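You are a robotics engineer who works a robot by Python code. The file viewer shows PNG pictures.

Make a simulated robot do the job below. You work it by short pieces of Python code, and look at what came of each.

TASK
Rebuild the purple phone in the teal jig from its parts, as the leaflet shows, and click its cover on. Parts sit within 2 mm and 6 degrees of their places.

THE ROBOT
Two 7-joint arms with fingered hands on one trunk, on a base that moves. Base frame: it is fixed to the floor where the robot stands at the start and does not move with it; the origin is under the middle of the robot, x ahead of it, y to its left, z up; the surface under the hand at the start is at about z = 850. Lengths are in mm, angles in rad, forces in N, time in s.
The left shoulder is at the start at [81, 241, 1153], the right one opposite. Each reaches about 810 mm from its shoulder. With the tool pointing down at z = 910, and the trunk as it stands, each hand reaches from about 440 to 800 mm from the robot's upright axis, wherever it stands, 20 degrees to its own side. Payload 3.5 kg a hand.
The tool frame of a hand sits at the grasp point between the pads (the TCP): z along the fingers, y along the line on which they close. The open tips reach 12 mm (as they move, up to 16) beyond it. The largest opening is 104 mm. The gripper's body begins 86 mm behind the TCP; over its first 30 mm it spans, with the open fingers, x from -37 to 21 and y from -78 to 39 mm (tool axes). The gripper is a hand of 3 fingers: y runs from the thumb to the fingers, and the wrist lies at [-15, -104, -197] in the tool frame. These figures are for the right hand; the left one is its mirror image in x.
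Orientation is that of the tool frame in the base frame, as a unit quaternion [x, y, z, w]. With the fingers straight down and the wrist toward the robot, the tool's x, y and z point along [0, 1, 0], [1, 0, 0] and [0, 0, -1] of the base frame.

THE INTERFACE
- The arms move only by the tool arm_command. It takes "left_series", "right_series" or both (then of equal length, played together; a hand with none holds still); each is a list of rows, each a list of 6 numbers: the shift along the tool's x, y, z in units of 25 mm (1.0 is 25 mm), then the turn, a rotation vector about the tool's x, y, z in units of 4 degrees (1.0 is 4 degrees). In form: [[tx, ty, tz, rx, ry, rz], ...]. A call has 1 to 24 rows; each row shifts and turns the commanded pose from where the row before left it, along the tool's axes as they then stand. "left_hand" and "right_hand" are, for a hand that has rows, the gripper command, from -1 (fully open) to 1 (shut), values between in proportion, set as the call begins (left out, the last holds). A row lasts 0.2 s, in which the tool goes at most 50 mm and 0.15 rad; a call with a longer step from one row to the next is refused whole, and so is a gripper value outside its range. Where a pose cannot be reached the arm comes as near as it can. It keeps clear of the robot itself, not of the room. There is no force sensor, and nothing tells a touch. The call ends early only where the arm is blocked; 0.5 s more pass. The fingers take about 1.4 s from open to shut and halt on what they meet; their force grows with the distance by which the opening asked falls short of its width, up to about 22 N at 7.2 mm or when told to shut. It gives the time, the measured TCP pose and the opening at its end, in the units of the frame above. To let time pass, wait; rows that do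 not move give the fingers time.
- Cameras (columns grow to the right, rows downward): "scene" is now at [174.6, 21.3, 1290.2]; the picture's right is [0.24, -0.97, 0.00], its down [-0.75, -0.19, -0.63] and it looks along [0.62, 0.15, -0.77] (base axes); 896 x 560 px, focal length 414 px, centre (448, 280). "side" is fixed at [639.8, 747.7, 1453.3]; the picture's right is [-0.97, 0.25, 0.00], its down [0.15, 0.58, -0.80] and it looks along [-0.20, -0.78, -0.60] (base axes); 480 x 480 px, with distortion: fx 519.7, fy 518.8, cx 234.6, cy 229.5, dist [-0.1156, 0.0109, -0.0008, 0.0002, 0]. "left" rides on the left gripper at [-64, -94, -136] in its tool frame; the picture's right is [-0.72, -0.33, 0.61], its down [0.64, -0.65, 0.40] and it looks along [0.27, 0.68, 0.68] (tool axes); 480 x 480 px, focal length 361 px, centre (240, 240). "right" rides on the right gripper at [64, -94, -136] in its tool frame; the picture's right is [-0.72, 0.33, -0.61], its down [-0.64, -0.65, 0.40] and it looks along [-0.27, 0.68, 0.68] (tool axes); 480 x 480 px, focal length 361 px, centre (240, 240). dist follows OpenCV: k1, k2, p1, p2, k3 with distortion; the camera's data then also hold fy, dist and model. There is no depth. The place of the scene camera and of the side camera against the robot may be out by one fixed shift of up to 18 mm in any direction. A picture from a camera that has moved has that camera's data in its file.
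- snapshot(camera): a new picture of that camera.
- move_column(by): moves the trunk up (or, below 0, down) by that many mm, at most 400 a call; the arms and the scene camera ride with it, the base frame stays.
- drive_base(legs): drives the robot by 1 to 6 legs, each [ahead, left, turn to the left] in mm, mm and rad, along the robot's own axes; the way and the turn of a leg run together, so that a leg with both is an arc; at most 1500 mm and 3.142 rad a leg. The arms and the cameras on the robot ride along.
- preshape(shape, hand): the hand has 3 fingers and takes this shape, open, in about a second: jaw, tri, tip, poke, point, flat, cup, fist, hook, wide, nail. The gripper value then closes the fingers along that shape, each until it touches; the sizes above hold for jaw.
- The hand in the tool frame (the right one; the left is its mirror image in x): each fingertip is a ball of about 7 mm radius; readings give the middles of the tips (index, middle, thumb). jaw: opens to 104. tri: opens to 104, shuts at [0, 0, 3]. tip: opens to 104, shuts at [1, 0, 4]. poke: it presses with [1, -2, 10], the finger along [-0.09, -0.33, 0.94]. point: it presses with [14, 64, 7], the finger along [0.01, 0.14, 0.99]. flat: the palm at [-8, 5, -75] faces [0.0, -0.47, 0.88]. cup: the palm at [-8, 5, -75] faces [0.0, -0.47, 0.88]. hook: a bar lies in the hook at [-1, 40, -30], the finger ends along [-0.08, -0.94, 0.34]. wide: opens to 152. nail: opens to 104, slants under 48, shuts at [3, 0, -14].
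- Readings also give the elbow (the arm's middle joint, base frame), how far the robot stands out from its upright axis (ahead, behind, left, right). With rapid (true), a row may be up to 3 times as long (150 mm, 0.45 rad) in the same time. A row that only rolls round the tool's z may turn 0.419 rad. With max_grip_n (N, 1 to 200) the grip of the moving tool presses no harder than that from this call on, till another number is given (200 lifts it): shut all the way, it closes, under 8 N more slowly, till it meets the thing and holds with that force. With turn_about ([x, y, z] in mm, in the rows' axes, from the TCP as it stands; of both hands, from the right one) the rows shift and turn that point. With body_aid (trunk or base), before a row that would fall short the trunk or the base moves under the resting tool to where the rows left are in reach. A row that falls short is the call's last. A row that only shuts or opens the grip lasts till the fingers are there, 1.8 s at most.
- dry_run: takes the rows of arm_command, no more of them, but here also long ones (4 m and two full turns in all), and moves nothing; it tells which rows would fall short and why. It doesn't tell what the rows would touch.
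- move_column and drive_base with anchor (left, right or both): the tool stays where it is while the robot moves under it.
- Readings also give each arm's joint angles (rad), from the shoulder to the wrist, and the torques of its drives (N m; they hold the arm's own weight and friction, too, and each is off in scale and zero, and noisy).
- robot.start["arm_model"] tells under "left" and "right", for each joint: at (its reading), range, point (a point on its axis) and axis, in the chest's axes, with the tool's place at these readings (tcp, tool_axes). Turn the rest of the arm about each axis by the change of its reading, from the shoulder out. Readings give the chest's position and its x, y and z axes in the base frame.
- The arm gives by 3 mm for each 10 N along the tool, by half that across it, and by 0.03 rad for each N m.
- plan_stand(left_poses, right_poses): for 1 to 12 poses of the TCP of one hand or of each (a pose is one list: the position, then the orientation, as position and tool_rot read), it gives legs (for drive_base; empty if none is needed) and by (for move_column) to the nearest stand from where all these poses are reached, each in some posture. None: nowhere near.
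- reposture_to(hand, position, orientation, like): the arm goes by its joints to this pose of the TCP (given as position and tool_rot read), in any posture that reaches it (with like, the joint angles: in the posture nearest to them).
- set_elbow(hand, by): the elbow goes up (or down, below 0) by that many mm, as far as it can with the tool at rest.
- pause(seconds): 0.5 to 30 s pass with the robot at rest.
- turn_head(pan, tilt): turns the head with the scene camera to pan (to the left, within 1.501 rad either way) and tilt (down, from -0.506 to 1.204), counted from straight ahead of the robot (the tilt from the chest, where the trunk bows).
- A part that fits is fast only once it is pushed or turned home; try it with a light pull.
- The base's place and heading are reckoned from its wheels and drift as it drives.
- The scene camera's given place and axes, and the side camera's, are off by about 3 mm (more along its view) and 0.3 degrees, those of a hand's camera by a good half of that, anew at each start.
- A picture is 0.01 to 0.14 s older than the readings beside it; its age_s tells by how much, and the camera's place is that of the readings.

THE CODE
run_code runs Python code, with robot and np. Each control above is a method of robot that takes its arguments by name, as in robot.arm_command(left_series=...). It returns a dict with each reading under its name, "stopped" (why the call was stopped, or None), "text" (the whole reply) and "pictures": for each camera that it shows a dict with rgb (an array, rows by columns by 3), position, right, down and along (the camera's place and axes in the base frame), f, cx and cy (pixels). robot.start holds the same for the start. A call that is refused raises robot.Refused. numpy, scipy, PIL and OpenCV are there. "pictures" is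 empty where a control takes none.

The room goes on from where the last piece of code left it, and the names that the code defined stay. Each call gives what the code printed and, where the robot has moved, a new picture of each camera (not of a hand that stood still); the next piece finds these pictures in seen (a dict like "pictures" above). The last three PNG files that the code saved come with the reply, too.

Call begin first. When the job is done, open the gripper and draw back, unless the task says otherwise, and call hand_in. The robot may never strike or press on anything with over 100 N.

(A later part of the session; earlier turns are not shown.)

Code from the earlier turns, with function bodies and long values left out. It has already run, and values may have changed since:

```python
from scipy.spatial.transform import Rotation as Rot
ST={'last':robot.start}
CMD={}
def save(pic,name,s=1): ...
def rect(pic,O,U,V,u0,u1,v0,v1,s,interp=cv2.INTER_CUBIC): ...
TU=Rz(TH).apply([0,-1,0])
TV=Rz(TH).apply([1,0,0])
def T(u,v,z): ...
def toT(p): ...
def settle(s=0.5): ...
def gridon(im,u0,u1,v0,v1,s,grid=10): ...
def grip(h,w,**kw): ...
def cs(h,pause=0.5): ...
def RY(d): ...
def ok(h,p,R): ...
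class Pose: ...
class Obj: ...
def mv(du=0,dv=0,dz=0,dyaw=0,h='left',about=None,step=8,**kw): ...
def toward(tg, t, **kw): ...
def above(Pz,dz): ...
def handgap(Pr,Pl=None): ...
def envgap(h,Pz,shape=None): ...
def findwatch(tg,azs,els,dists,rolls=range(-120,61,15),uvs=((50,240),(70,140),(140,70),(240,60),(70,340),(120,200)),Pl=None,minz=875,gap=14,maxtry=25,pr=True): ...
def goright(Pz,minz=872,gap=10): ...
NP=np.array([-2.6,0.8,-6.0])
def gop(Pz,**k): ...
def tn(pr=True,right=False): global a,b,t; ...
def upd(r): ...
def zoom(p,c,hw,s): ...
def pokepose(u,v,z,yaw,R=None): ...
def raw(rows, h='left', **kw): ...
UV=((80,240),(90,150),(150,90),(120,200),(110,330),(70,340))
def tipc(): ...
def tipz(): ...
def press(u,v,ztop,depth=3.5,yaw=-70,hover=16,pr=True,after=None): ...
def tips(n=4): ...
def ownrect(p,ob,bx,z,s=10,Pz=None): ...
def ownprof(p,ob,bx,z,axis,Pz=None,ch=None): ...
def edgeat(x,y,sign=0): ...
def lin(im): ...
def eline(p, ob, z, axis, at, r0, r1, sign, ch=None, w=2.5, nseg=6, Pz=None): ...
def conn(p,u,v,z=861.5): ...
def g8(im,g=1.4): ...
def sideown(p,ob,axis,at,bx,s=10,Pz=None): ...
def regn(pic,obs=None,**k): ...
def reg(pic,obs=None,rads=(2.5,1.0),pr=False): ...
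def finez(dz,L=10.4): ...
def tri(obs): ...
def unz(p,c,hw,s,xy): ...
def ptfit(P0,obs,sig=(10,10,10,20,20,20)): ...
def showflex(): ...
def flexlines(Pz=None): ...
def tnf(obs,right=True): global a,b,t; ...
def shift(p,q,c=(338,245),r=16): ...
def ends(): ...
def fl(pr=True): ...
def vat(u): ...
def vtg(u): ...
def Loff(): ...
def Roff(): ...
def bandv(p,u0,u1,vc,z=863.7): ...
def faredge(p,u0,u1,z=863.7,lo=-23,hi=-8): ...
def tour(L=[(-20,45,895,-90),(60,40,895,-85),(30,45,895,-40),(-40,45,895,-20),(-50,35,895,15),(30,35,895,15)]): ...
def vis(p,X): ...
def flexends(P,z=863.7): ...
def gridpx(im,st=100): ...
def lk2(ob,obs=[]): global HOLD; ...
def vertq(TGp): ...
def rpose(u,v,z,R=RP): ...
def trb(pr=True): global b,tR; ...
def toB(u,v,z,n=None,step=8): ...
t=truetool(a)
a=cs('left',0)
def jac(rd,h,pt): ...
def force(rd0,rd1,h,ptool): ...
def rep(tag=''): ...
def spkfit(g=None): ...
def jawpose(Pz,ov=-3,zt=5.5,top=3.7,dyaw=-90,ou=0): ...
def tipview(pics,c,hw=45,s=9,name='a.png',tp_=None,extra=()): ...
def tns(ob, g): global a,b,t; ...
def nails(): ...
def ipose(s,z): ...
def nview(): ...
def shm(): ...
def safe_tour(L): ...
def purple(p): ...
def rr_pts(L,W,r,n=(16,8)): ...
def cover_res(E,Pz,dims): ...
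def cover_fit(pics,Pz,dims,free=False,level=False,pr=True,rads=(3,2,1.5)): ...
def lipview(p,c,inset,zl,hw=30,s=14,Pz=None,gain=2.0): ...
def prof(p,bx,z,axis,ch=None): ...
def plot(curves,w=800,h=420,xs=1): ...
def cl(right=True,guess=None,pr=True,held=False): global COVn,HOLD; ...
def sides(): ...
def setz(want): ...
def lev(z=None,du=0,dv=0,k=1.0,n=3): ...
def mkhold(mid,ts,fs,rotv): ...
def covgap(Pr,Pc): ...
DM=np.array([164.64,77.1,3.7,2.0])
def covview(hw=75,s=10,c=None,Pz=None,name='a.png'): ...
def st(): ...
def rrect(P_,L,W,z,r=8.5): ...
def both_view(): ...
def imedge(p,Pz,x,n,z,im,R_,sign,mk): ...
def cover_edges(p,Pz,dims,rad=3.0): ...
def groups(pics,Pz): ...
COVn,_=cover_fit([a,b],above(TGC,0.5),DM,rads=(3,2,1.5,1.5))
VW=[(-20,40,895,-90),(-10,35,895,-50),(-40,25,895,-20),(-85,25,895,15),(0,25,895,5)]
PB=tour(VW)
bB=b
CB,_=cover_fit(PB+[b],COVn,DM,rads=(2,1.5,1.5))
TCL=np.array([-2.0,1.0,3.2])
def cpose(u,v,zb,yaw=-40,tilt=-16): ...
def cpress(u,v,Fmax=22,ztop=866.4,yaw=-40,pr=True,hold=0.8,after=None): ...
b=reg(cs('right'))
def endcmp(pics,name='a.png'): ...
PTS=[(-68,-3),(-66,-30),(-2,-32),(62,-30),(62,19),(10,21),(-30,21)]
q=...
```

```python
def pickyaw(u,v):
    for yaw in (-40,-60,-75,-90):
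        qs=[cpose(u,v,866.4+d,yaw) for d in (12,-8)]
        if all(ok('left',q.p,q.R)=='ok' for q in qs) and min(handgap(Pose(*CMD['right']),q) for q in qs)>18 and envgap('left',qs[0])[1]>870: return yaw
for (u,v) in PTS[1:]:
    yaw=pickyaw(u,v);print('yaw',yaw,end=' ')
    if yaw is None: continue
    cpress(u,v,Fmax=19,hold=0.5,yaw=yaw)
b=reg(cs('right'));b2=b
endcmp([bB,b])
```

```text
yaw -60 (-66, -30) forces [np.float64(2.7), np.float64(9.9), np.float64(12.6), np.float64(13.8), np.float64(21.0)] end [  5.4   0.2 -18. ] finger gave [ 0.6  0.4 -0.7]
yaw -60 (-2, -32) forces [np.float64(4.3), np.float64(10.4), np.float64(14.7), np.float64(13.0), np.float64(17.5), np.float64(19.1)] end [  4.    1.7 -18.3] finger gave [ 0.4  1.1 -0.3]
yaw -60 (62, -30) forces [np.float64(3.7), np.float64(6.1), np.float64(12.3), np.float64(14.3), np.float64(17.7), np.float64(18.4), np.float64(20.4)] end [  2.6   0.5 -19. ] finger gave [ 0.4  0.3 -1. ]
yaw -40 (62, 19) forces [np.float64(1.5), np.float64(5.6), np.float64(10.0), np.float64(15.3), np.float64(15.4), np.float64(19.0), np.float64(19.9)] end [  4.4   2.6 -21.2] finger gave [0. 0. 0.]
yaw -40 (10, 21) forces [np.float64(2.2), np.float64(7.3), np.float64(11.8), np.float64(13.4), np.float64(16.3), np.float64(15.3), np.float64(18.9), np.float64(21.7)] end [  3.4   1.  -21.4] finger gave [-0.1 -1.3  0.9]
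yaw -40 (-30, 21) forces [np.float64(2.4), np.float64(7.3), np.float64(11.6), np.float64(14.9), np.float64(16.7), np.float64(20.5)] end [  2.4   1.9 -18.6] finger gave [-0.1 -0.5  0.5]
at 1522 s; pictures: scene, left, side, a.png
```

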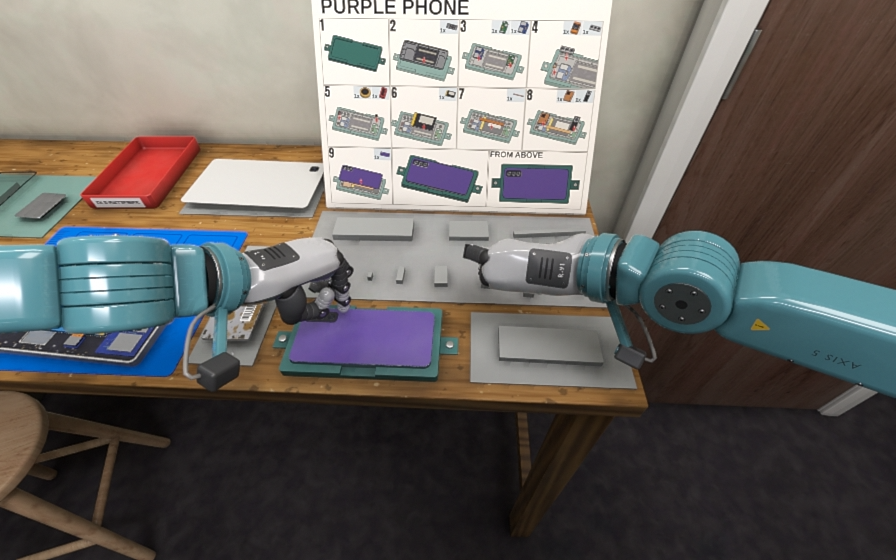

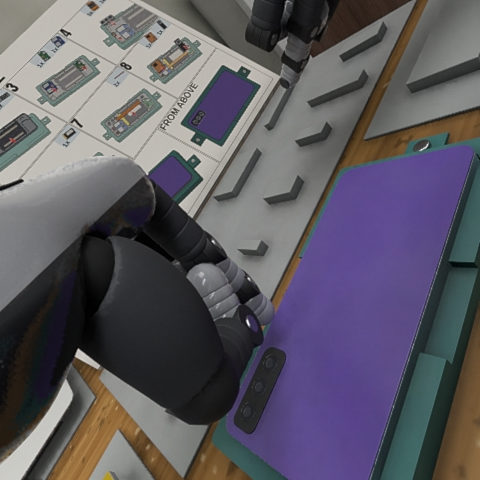

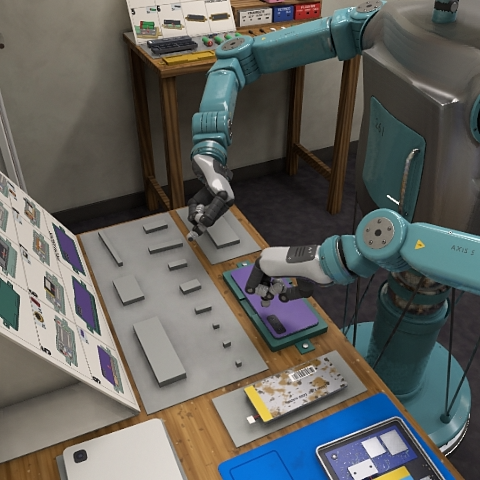

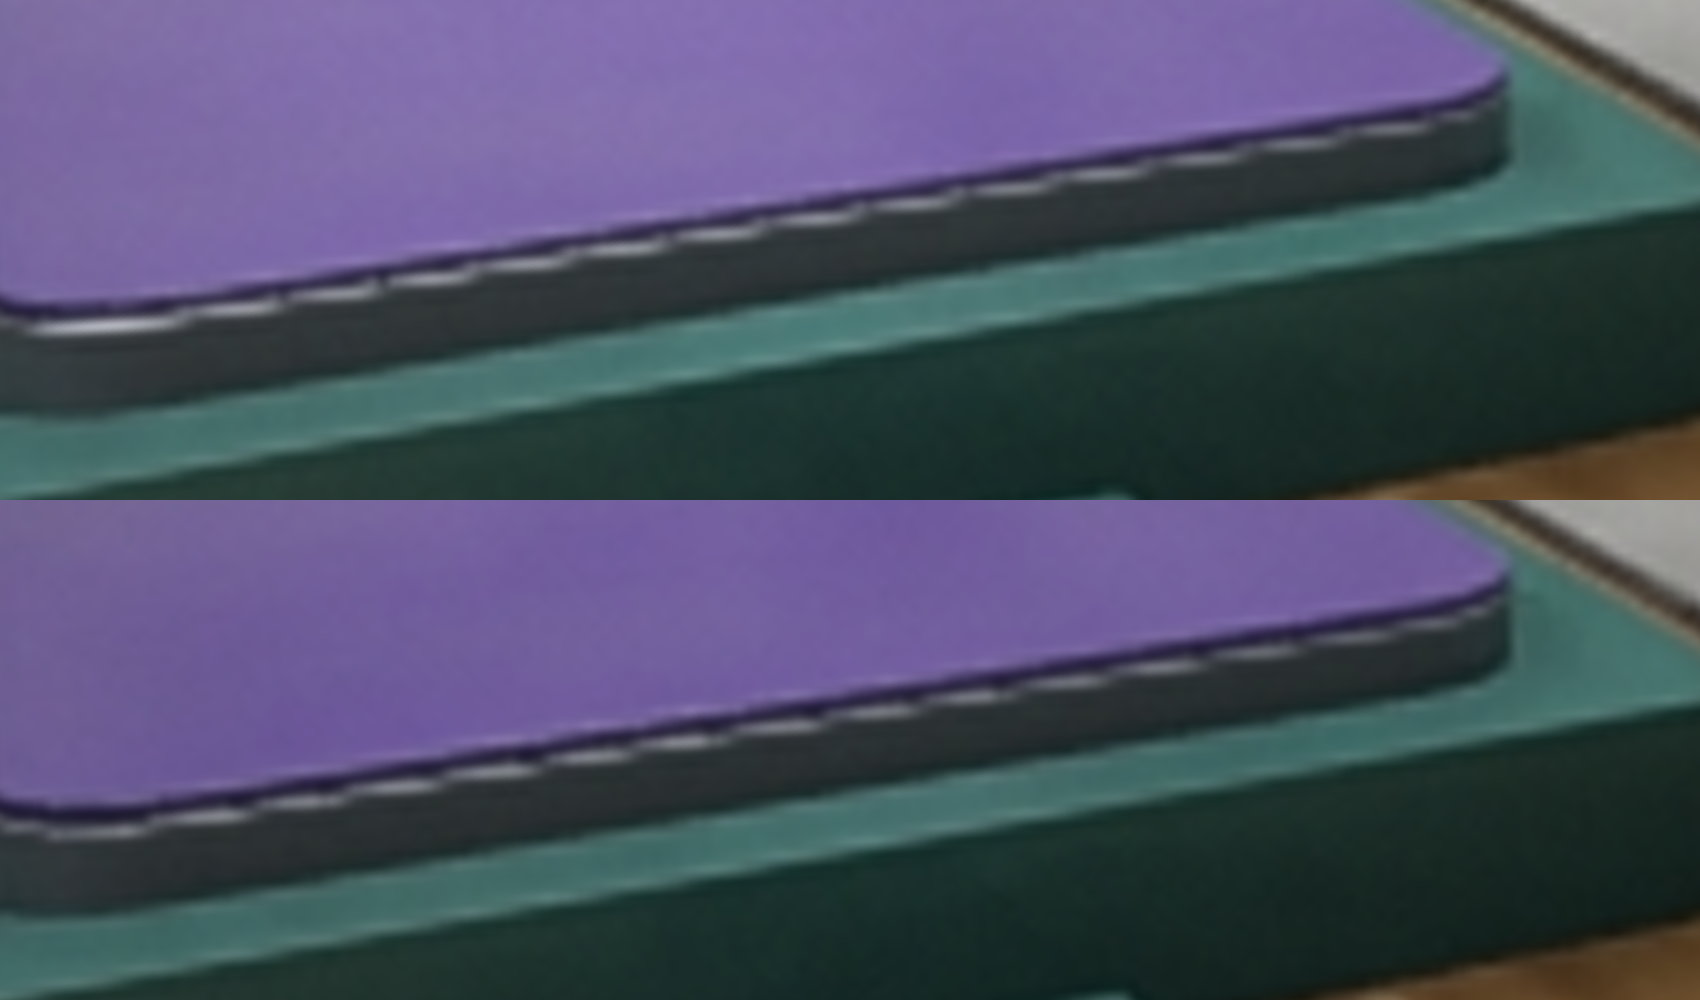

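```python
mv(dz=25,step=15)
gop(pokepose(-50,30,915,-10))
r=upd(robot.preshape(shape='nail',hand='left'));grip('left',17,max_grip_n=20);settle(0.5);print(np.round(tips(4),1))
tn(False,True)
Cx,_=cover_fit([a,b],CB,DM,rads=(2,1.5,1.5))
im=np.ascontiguousarray((np.asarray(rect(PB[3],T(0,0,868.2),TU,TV,-90,-30,5,40,14))*1.5).clip(0,255).astype(np.uint8))
im2=np.ascontiguousarray((np.asarray(rect(PB[2],T(0,0,868.2),TU,TV,-90,-30,5,40,14))*1.5).clip(0,255).astype(np.uint8))
save(np.hstack([gridon(im,-90,-30,5,40,14,5),gridon(im2,-90,-30,5,40,14,5)]),'a.png')
Ri=RY(-5)*Rot.from_rotvec([np.radians(-3),0,0])
qi=Pose(T(-60,19.5,866.6)-Ri.apply([-2.2,0,-6.2]),Ri);print(ok('left',qi.p,qi.R))
W=findwatch(T(-50,-44,865),[20,30,40,50],[15,20,25],[190,210,230,260],uvs=UV,Pl=[qi,above(qi,20),t],minz=885,gap=20)
```

```text
[ -2.4  16.  -13.6   9.3  -4.1 -48.   -1.7 -16.1 -15.2  16.6]
cover [ -1.3   -4.85 862.61  -0.07   0.11   0.25] dims [164.64  77.1    3.7    2.  ] n [29, 47] med 0.06 sd [0.09 0.04 0.08 0.1  0.05 0.04]
ok
view (50, 15, -45, 210, (80, 240)) [ 26.87 -19.56 897.64] gap 26
at 1531 s; pictures: scene, left, side, a.png
```

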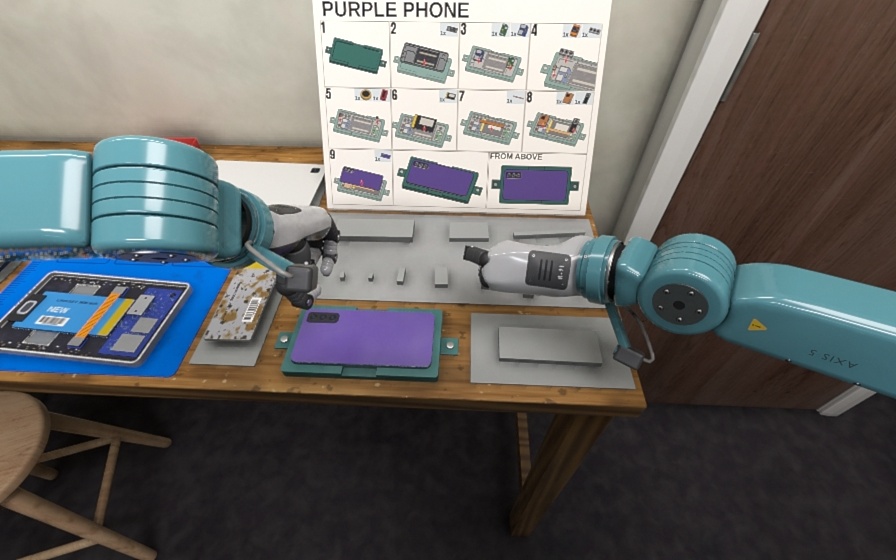

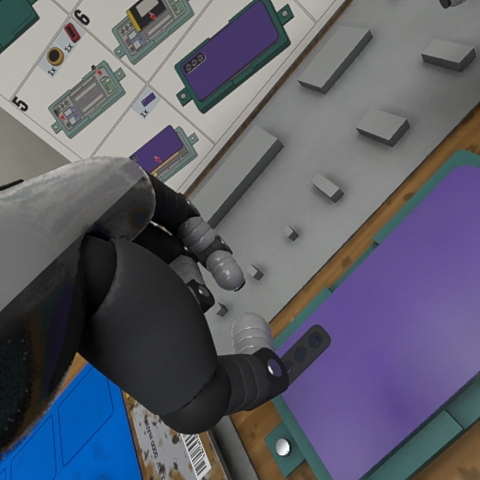

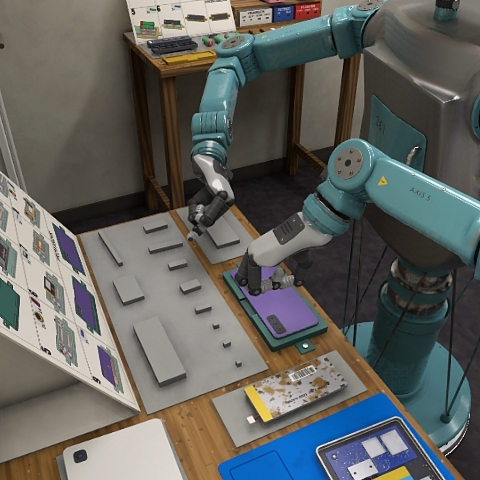

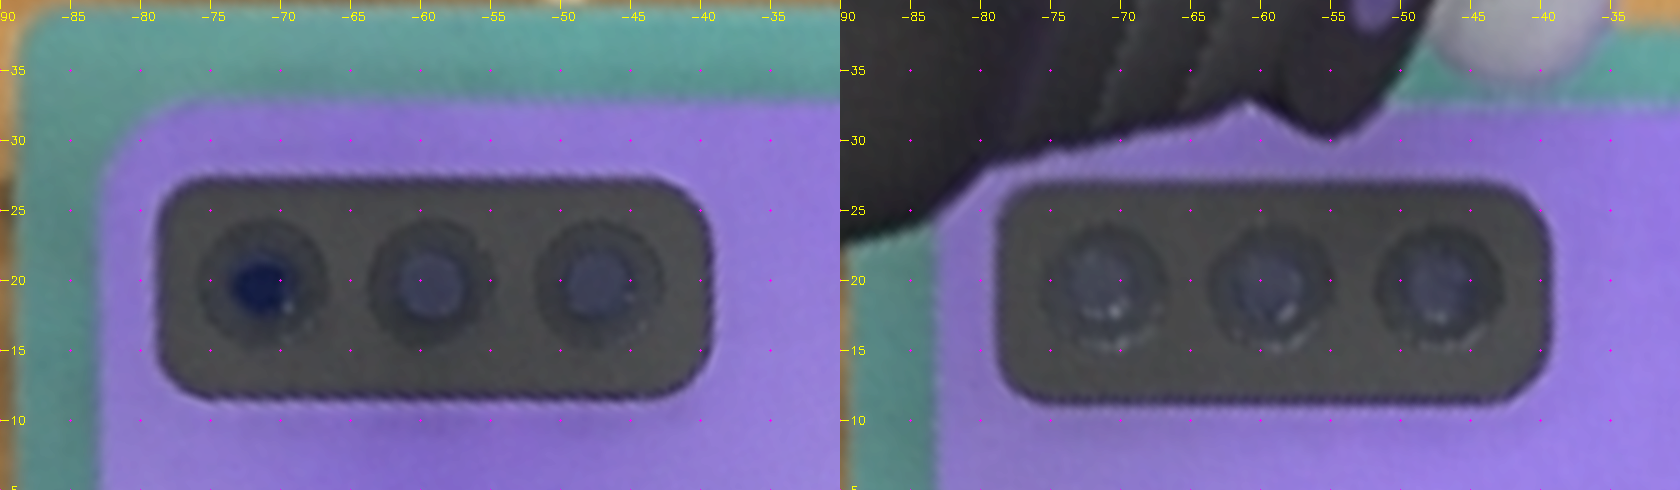

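```python
print(goright(W,minz=880))
qi=Pose(T(-59,20.0,866.9)-Ri.apply([-2.2,0,-6.2]),Ri)
gop(above(qi,14));tn(False);toward(above(qi,4),t);tn(False)
rdL0={k:v for k,v in ST['last'].items() if k!='pictures'}
toward(above(qi,1),t,n=2);tn(False,True)
for k in range(3):
    F=force(rdL0,ST['last'],'left',NP)[0];print(toT(t([-2.2,0,-6.2])),F)
    if F[2]<-0.9: break
    raw([[0,0,1.04,0,0,0]]);tn(False,True)
F=force(rdL0,ST['last'],'left',NP)[0];print(toT(t([-2.2,0,-6.2])),F)
b3=b;a3=a
tipview((a,b),T(-59,5,866),hw=75,s=6)
```

```text
True
[-58.85  19.98 868.66] [ 0.6  0.3 -0.5]
[-58.8   19.91 867.61] [ 0.3 -0.1 -0.2]
[-58.72  19.83 866.95] [ 0.6  0.4 -1.6]
[-58.72  19.83 866.95] [ 0.6  0.4 -1.6]
at 1539 s; pictures: scene, right, left, side, a.png
```

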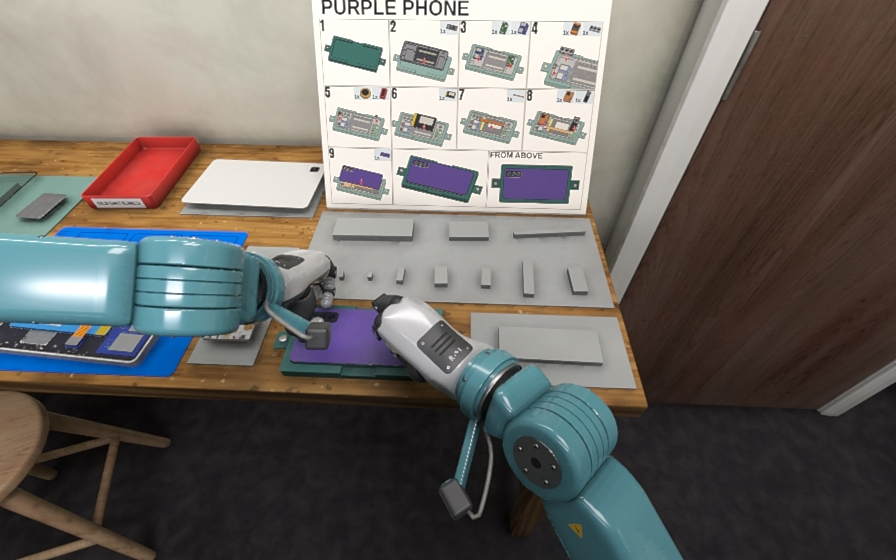

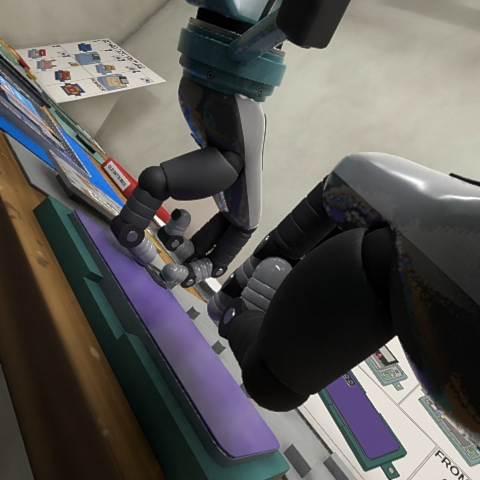

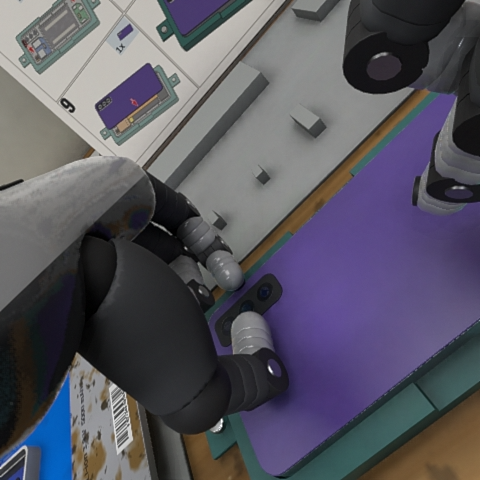

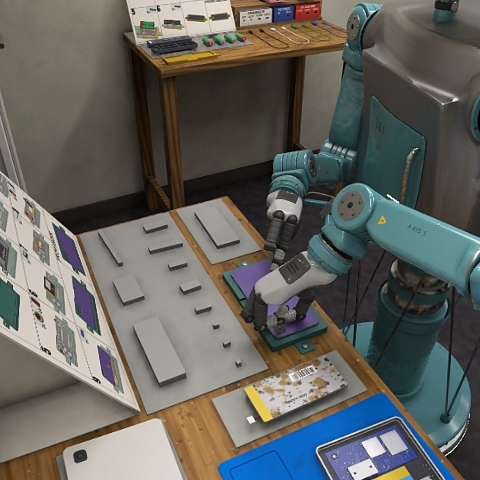

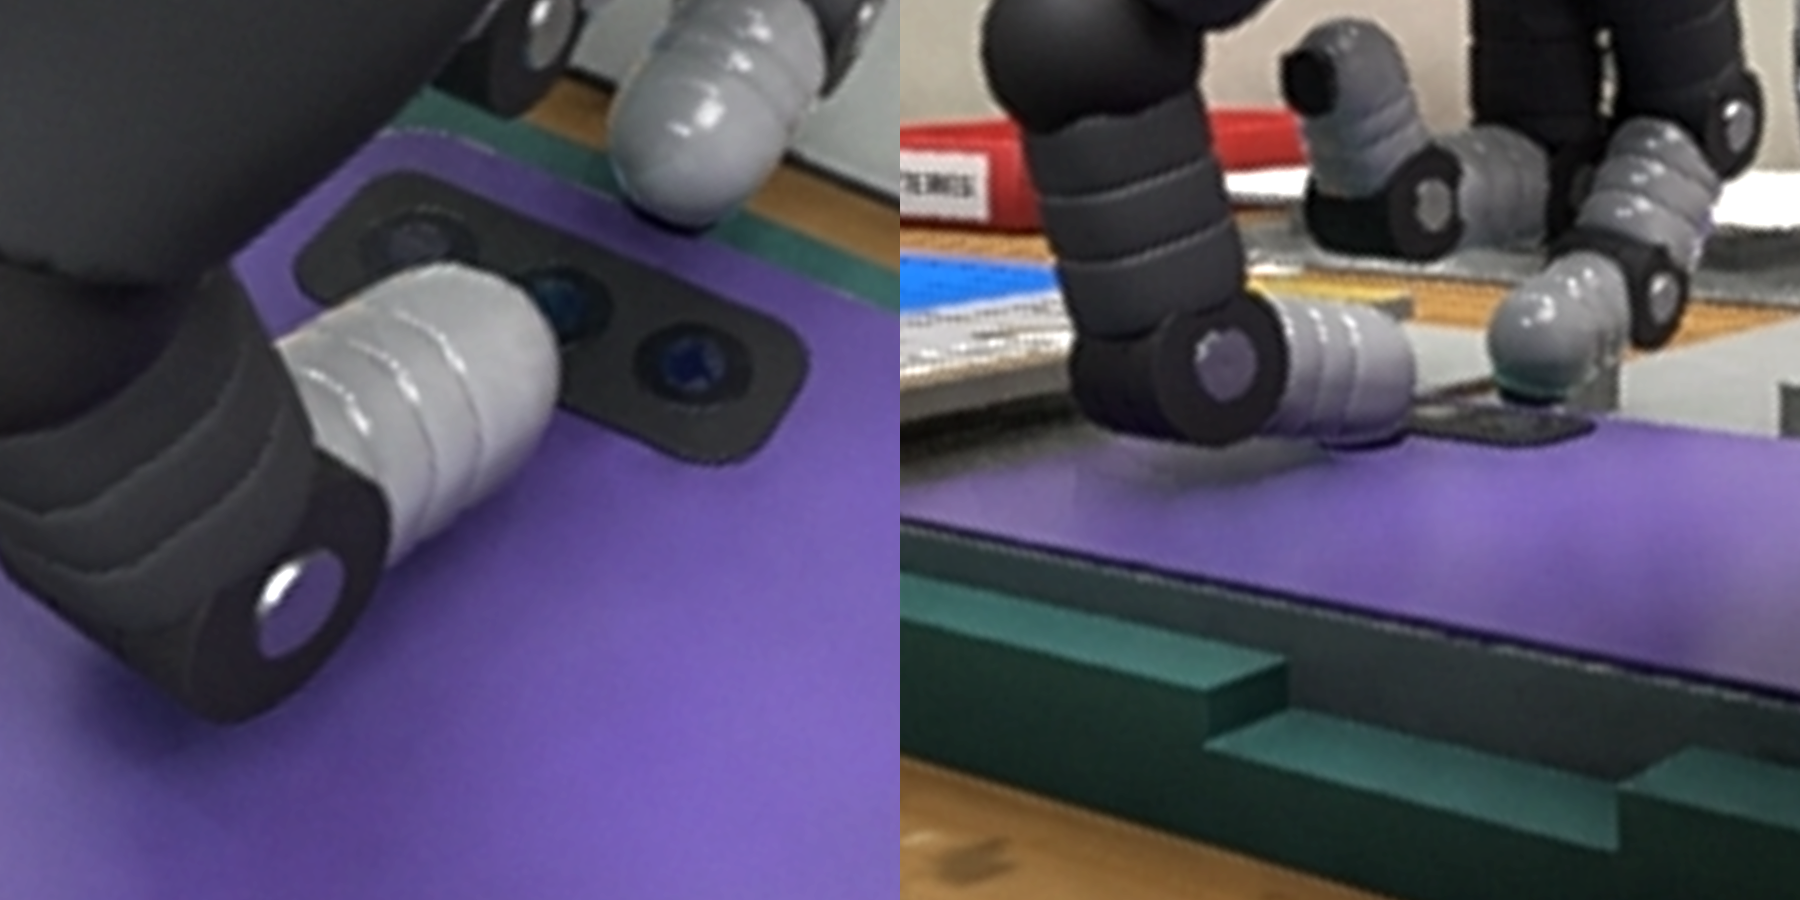

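```python
raw([[0,0,0,2.0,0,0]]);tn(False,True);F=force(rdL0,ST['last'],'left',NP)[0];print(toT(t([-2.2,0,-6.2])),F)
if F[2]>-0.9:
    raw([[0,0,1.04,0,0,0]]);tn(False,True);F=force(rdL0,ST['last'],'left',NP)[0];print(toT(t([-2.2,0,-6.2])),F)
grip('left',6,max_grip_n=3);settle(0.5)
tn(False,True);print(ST['last']['left_grip_width'],ST['last']['left_fingertips'],toT(t([-2.2,0,-6.2])),force(rdL0,ST['last'],'left',NP)[0])
b4=b;a4=a
tipview((a,b),T(-59,5,866),hw=75,s=6)
```

```text
[-58.47  19.71 866.92] [ 0.1  0.  -0.5]
[-58.44  19.9  866.42] [ 0.5 -0.3 -2.6]
12.1 [[-2.1, 12.5, -14.6], [8.8, -4.6, -53.0], [-1.6, -15.2, -15.4]] [-58.29  19.55 866.41] [ 0.4  0.8 -2.8]
at 1542 s; pictures: scene, left, side, a.png
```

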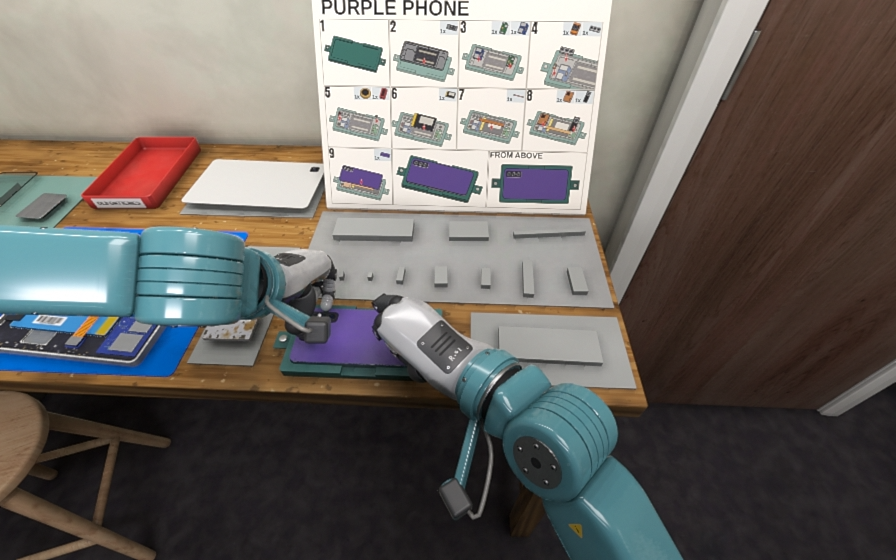

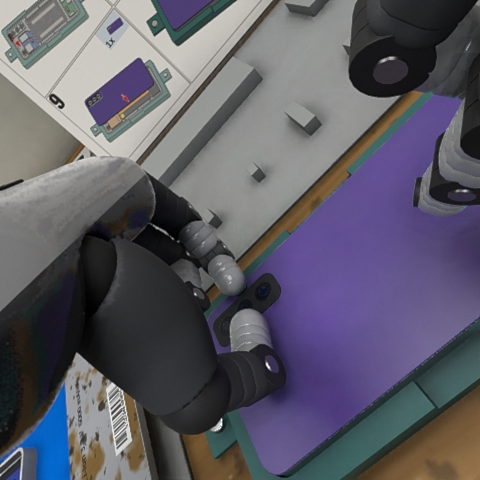

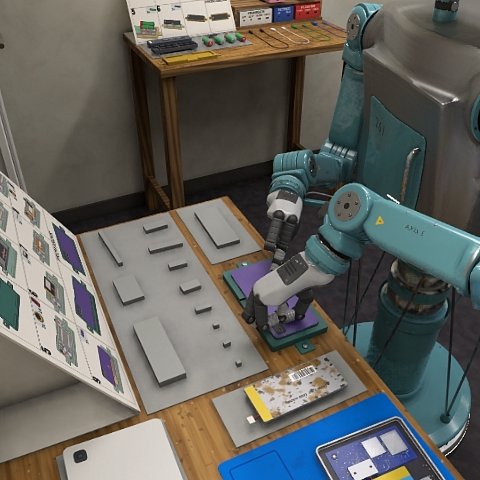

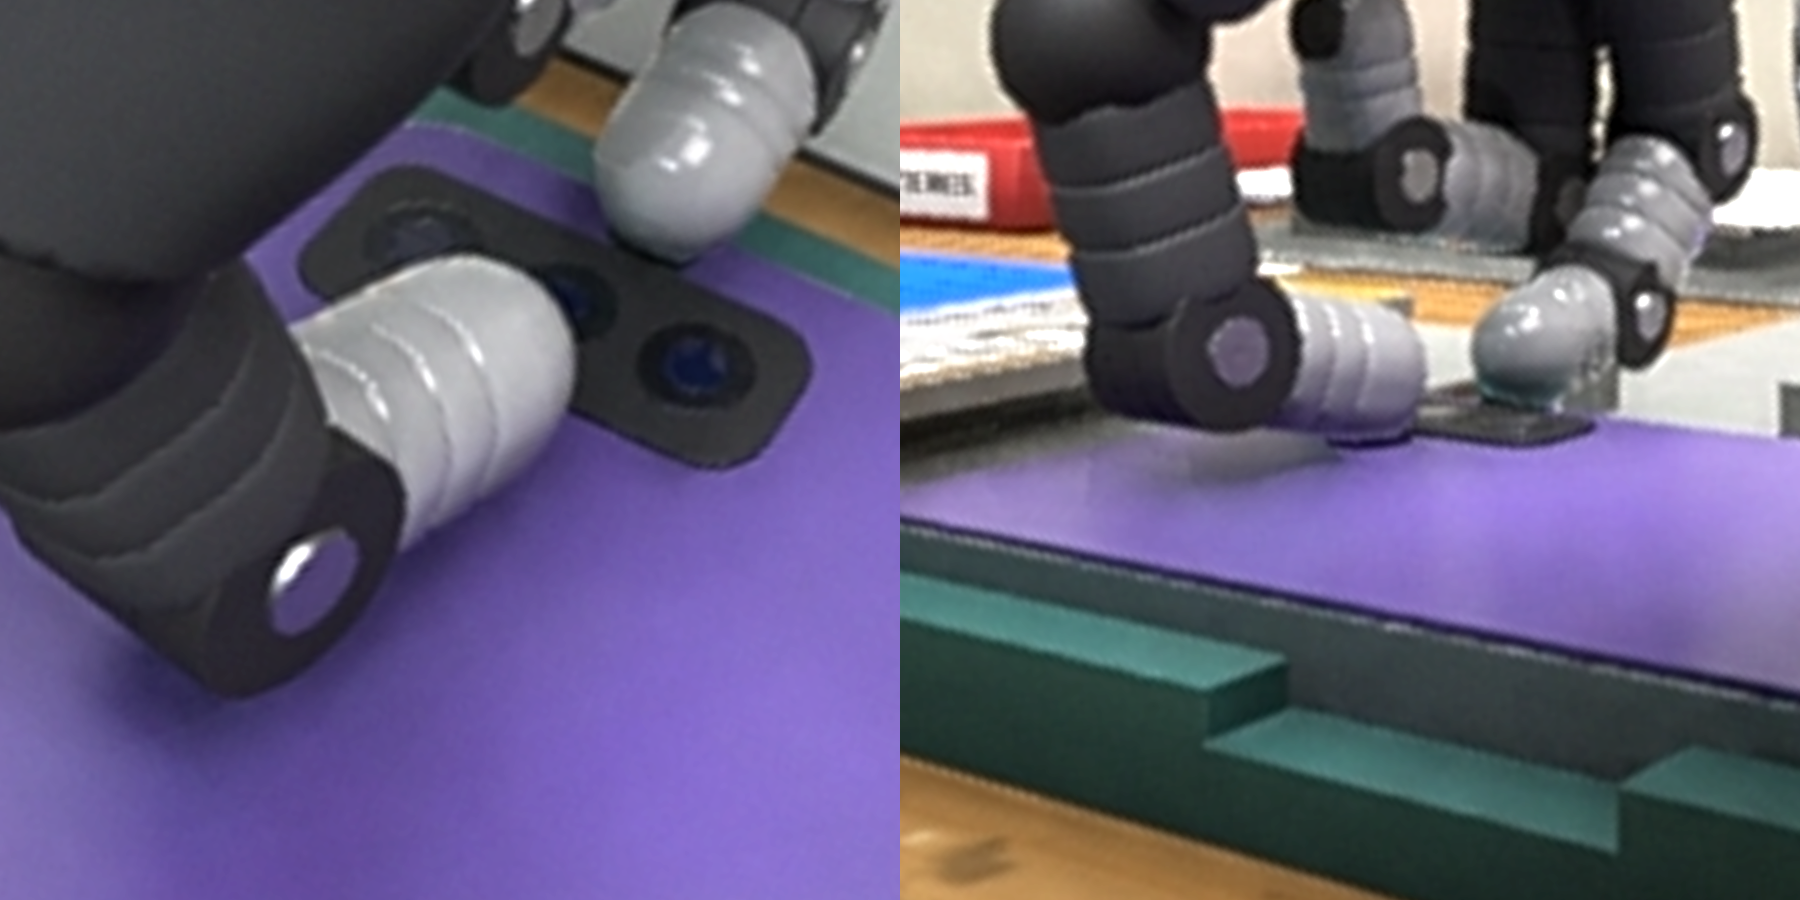

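```python
seq=[b4];seqa=[a4]
for k in range(3):
    raw([[0,0,-1.04,0,0,0]]);tn(False,True);seq.append(b);seqa.append(a)
    print(k,ST['last']['left_grip_width'],toT(t([-2.2,0,-6.2])),force(rdL0,ST['last'],'left',NP)[0])
    if ST['last']['left_grip_width']<9.5: break
def seam(pics,name='a.png'):
    ims=[]
    for p in pics:
        im,M=zoom({**b4,'rgb':p['rgb']},T(-60,-30,865),62,13);ims.append((255*(im[520:1000]/255.)**0.75).astype(np.uint8))
    save(np.vstack(ims),name)
seam(seq)
```

```text
0 11.7 [-58.31  19.77 866.63] [ 0.5  2.6 -1.3]
1 11.1 [-59.14  19.71 867.34] [-0.   0.8  0.8]
2 10.3 [-59.3   19.98 867.95] [-0.   2.1  1.8]
at 1545 s; pictures: scene, side, a.png
```

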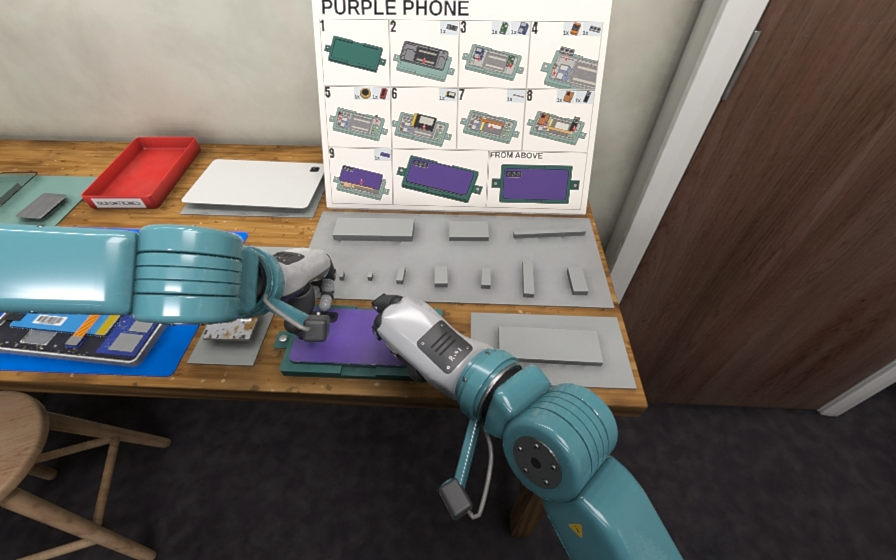

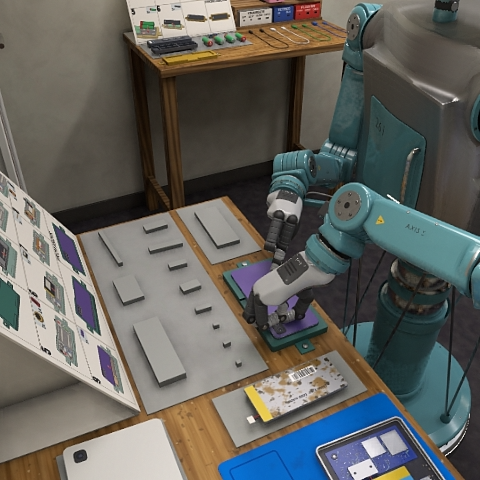

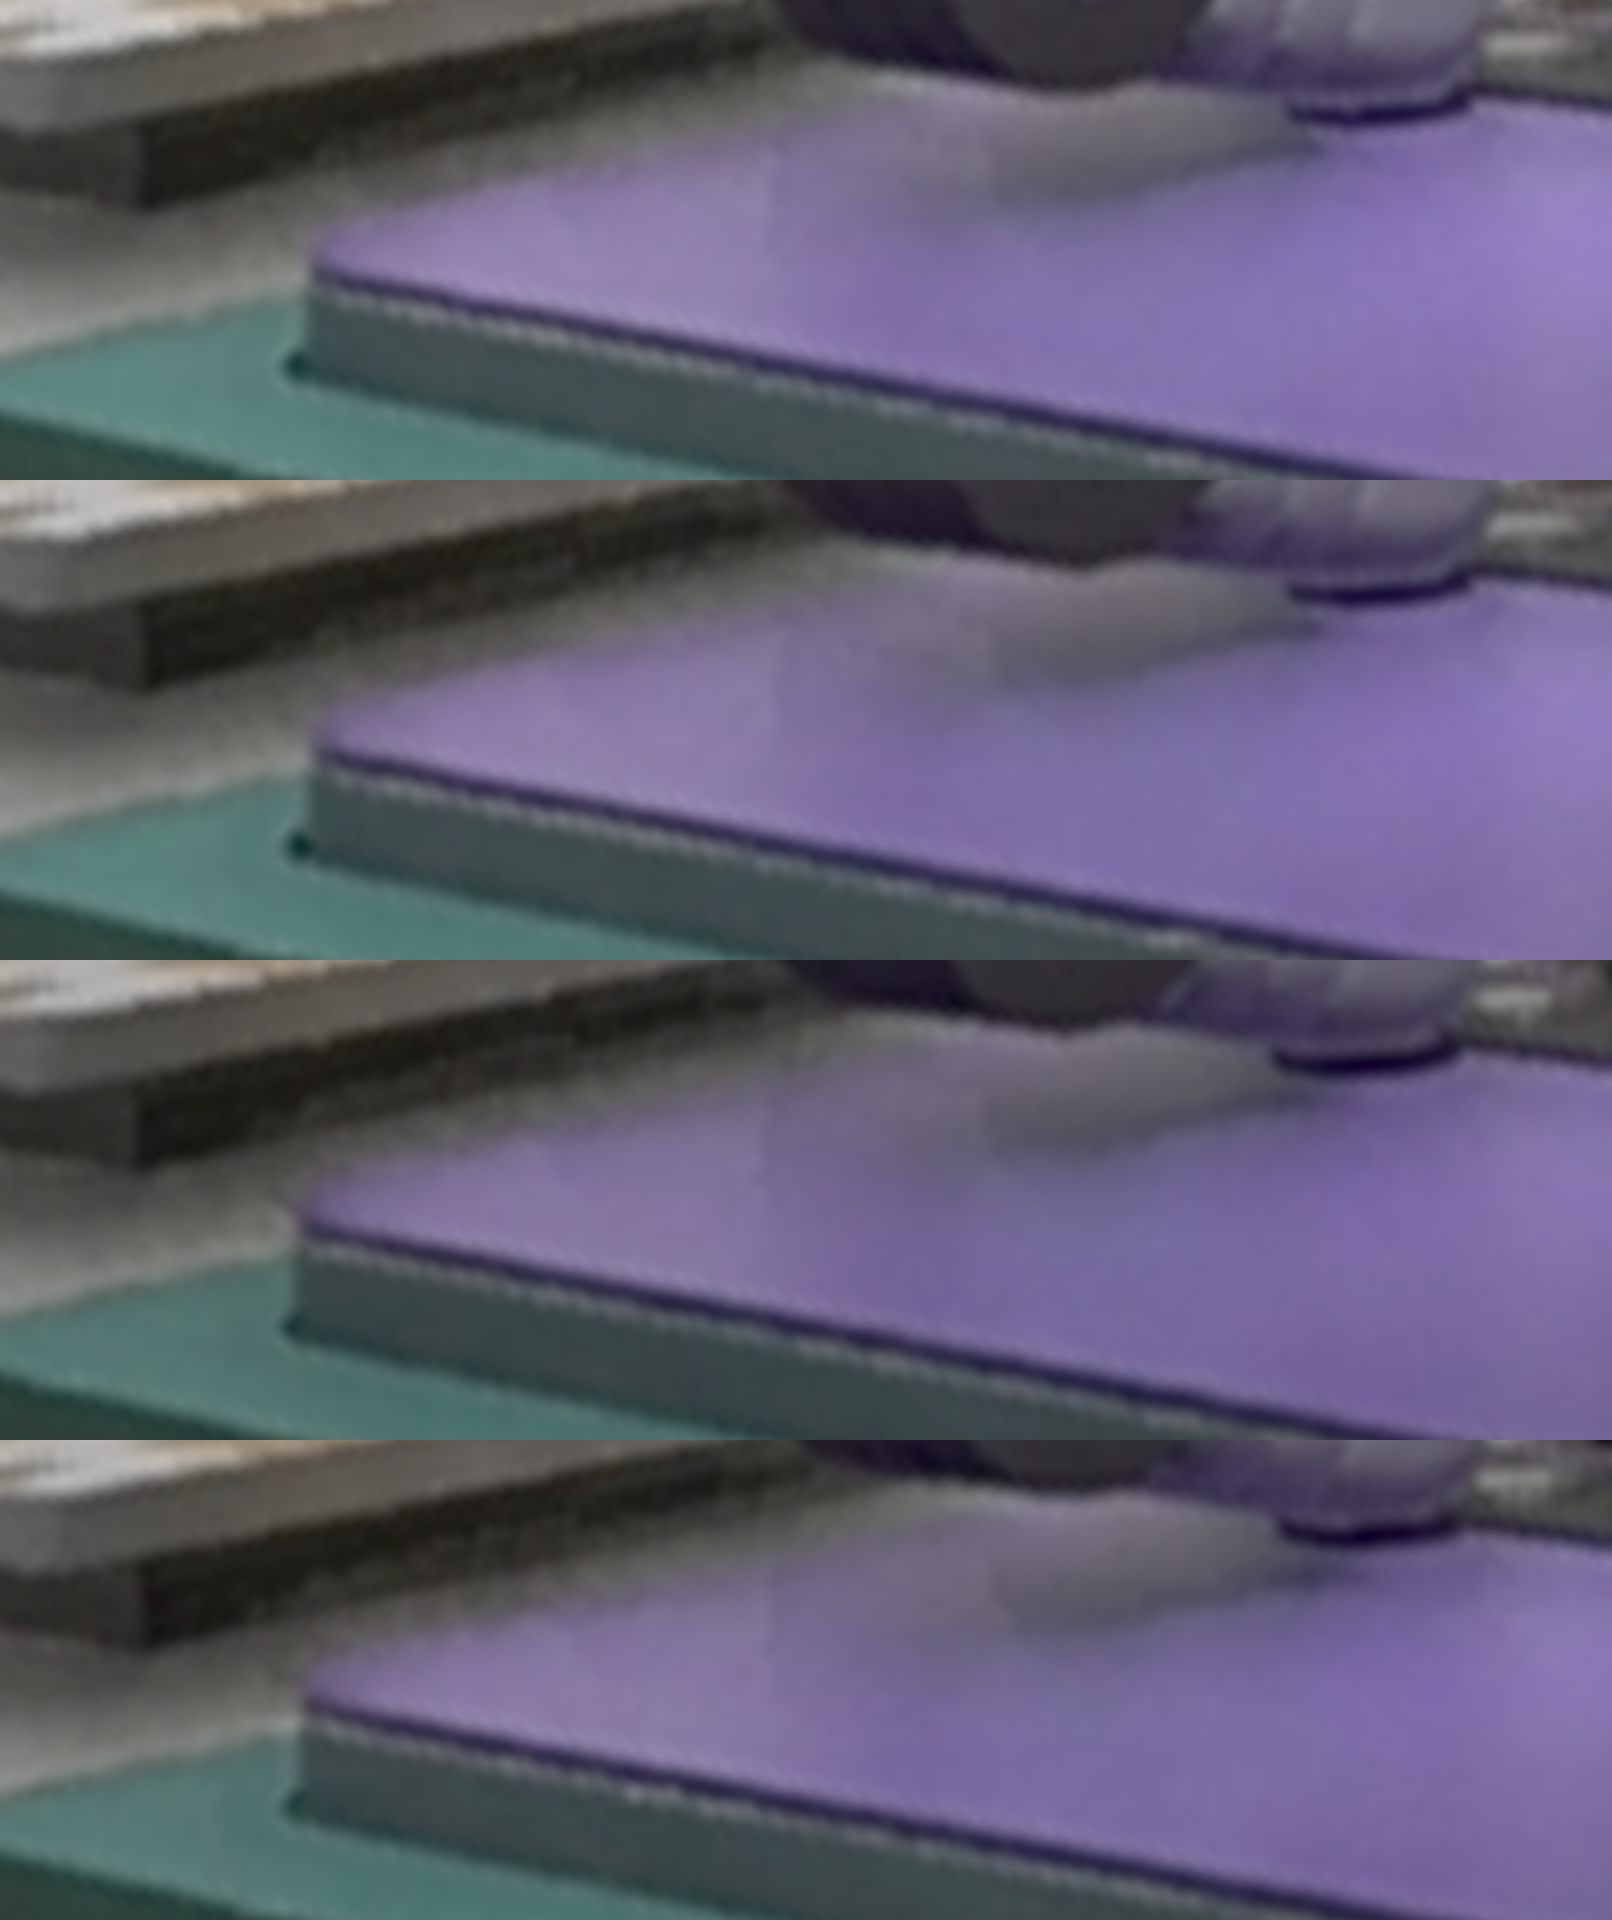

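```python
a5=a;b5=b
for k in range(2):
    raw([[0,0,1.04,0,0,0]]);settle(0.5);print(force(rdL0,ST['last'],'left',NP)[0],ST['last']['left_grip_width'])
grip('left',19,max_grip_n=20);settle(0.5);print(force(rdL0,ST['last'],'left',NP)[0],ST['last']['left_grip_width'])
raw([[0,0,-2.08,0,0,0]]);tn(False,True);print(force(rdL0,ST['last'],'left',NP)[0],toT(t([-2.2,0,-6.2])))
Cx,_=cover_fit([a,b],CB,DM,rads=(2,1.5,1.5))
seam([b3,b5,b])
```

```text
[0.5 2.8 0.8] 10.1
[ 0.8  3.8 -1.2] 10.1
[ 0.3 -0.1 -0.8] 19.7
[ 0.6  0.4 -0.7] [-59.33  20.67 868.71]
cover [ -1.64  -4.89 862.81  -0.24   0.05   0.03] dims [164.64  77.1    3.7    2.  ] n [21, 42] med 0.08 sd [0.05 0.05 0.04 0.04 0.04 0.06]
at 1549 s; pictures: scene, left, side, a.png
```

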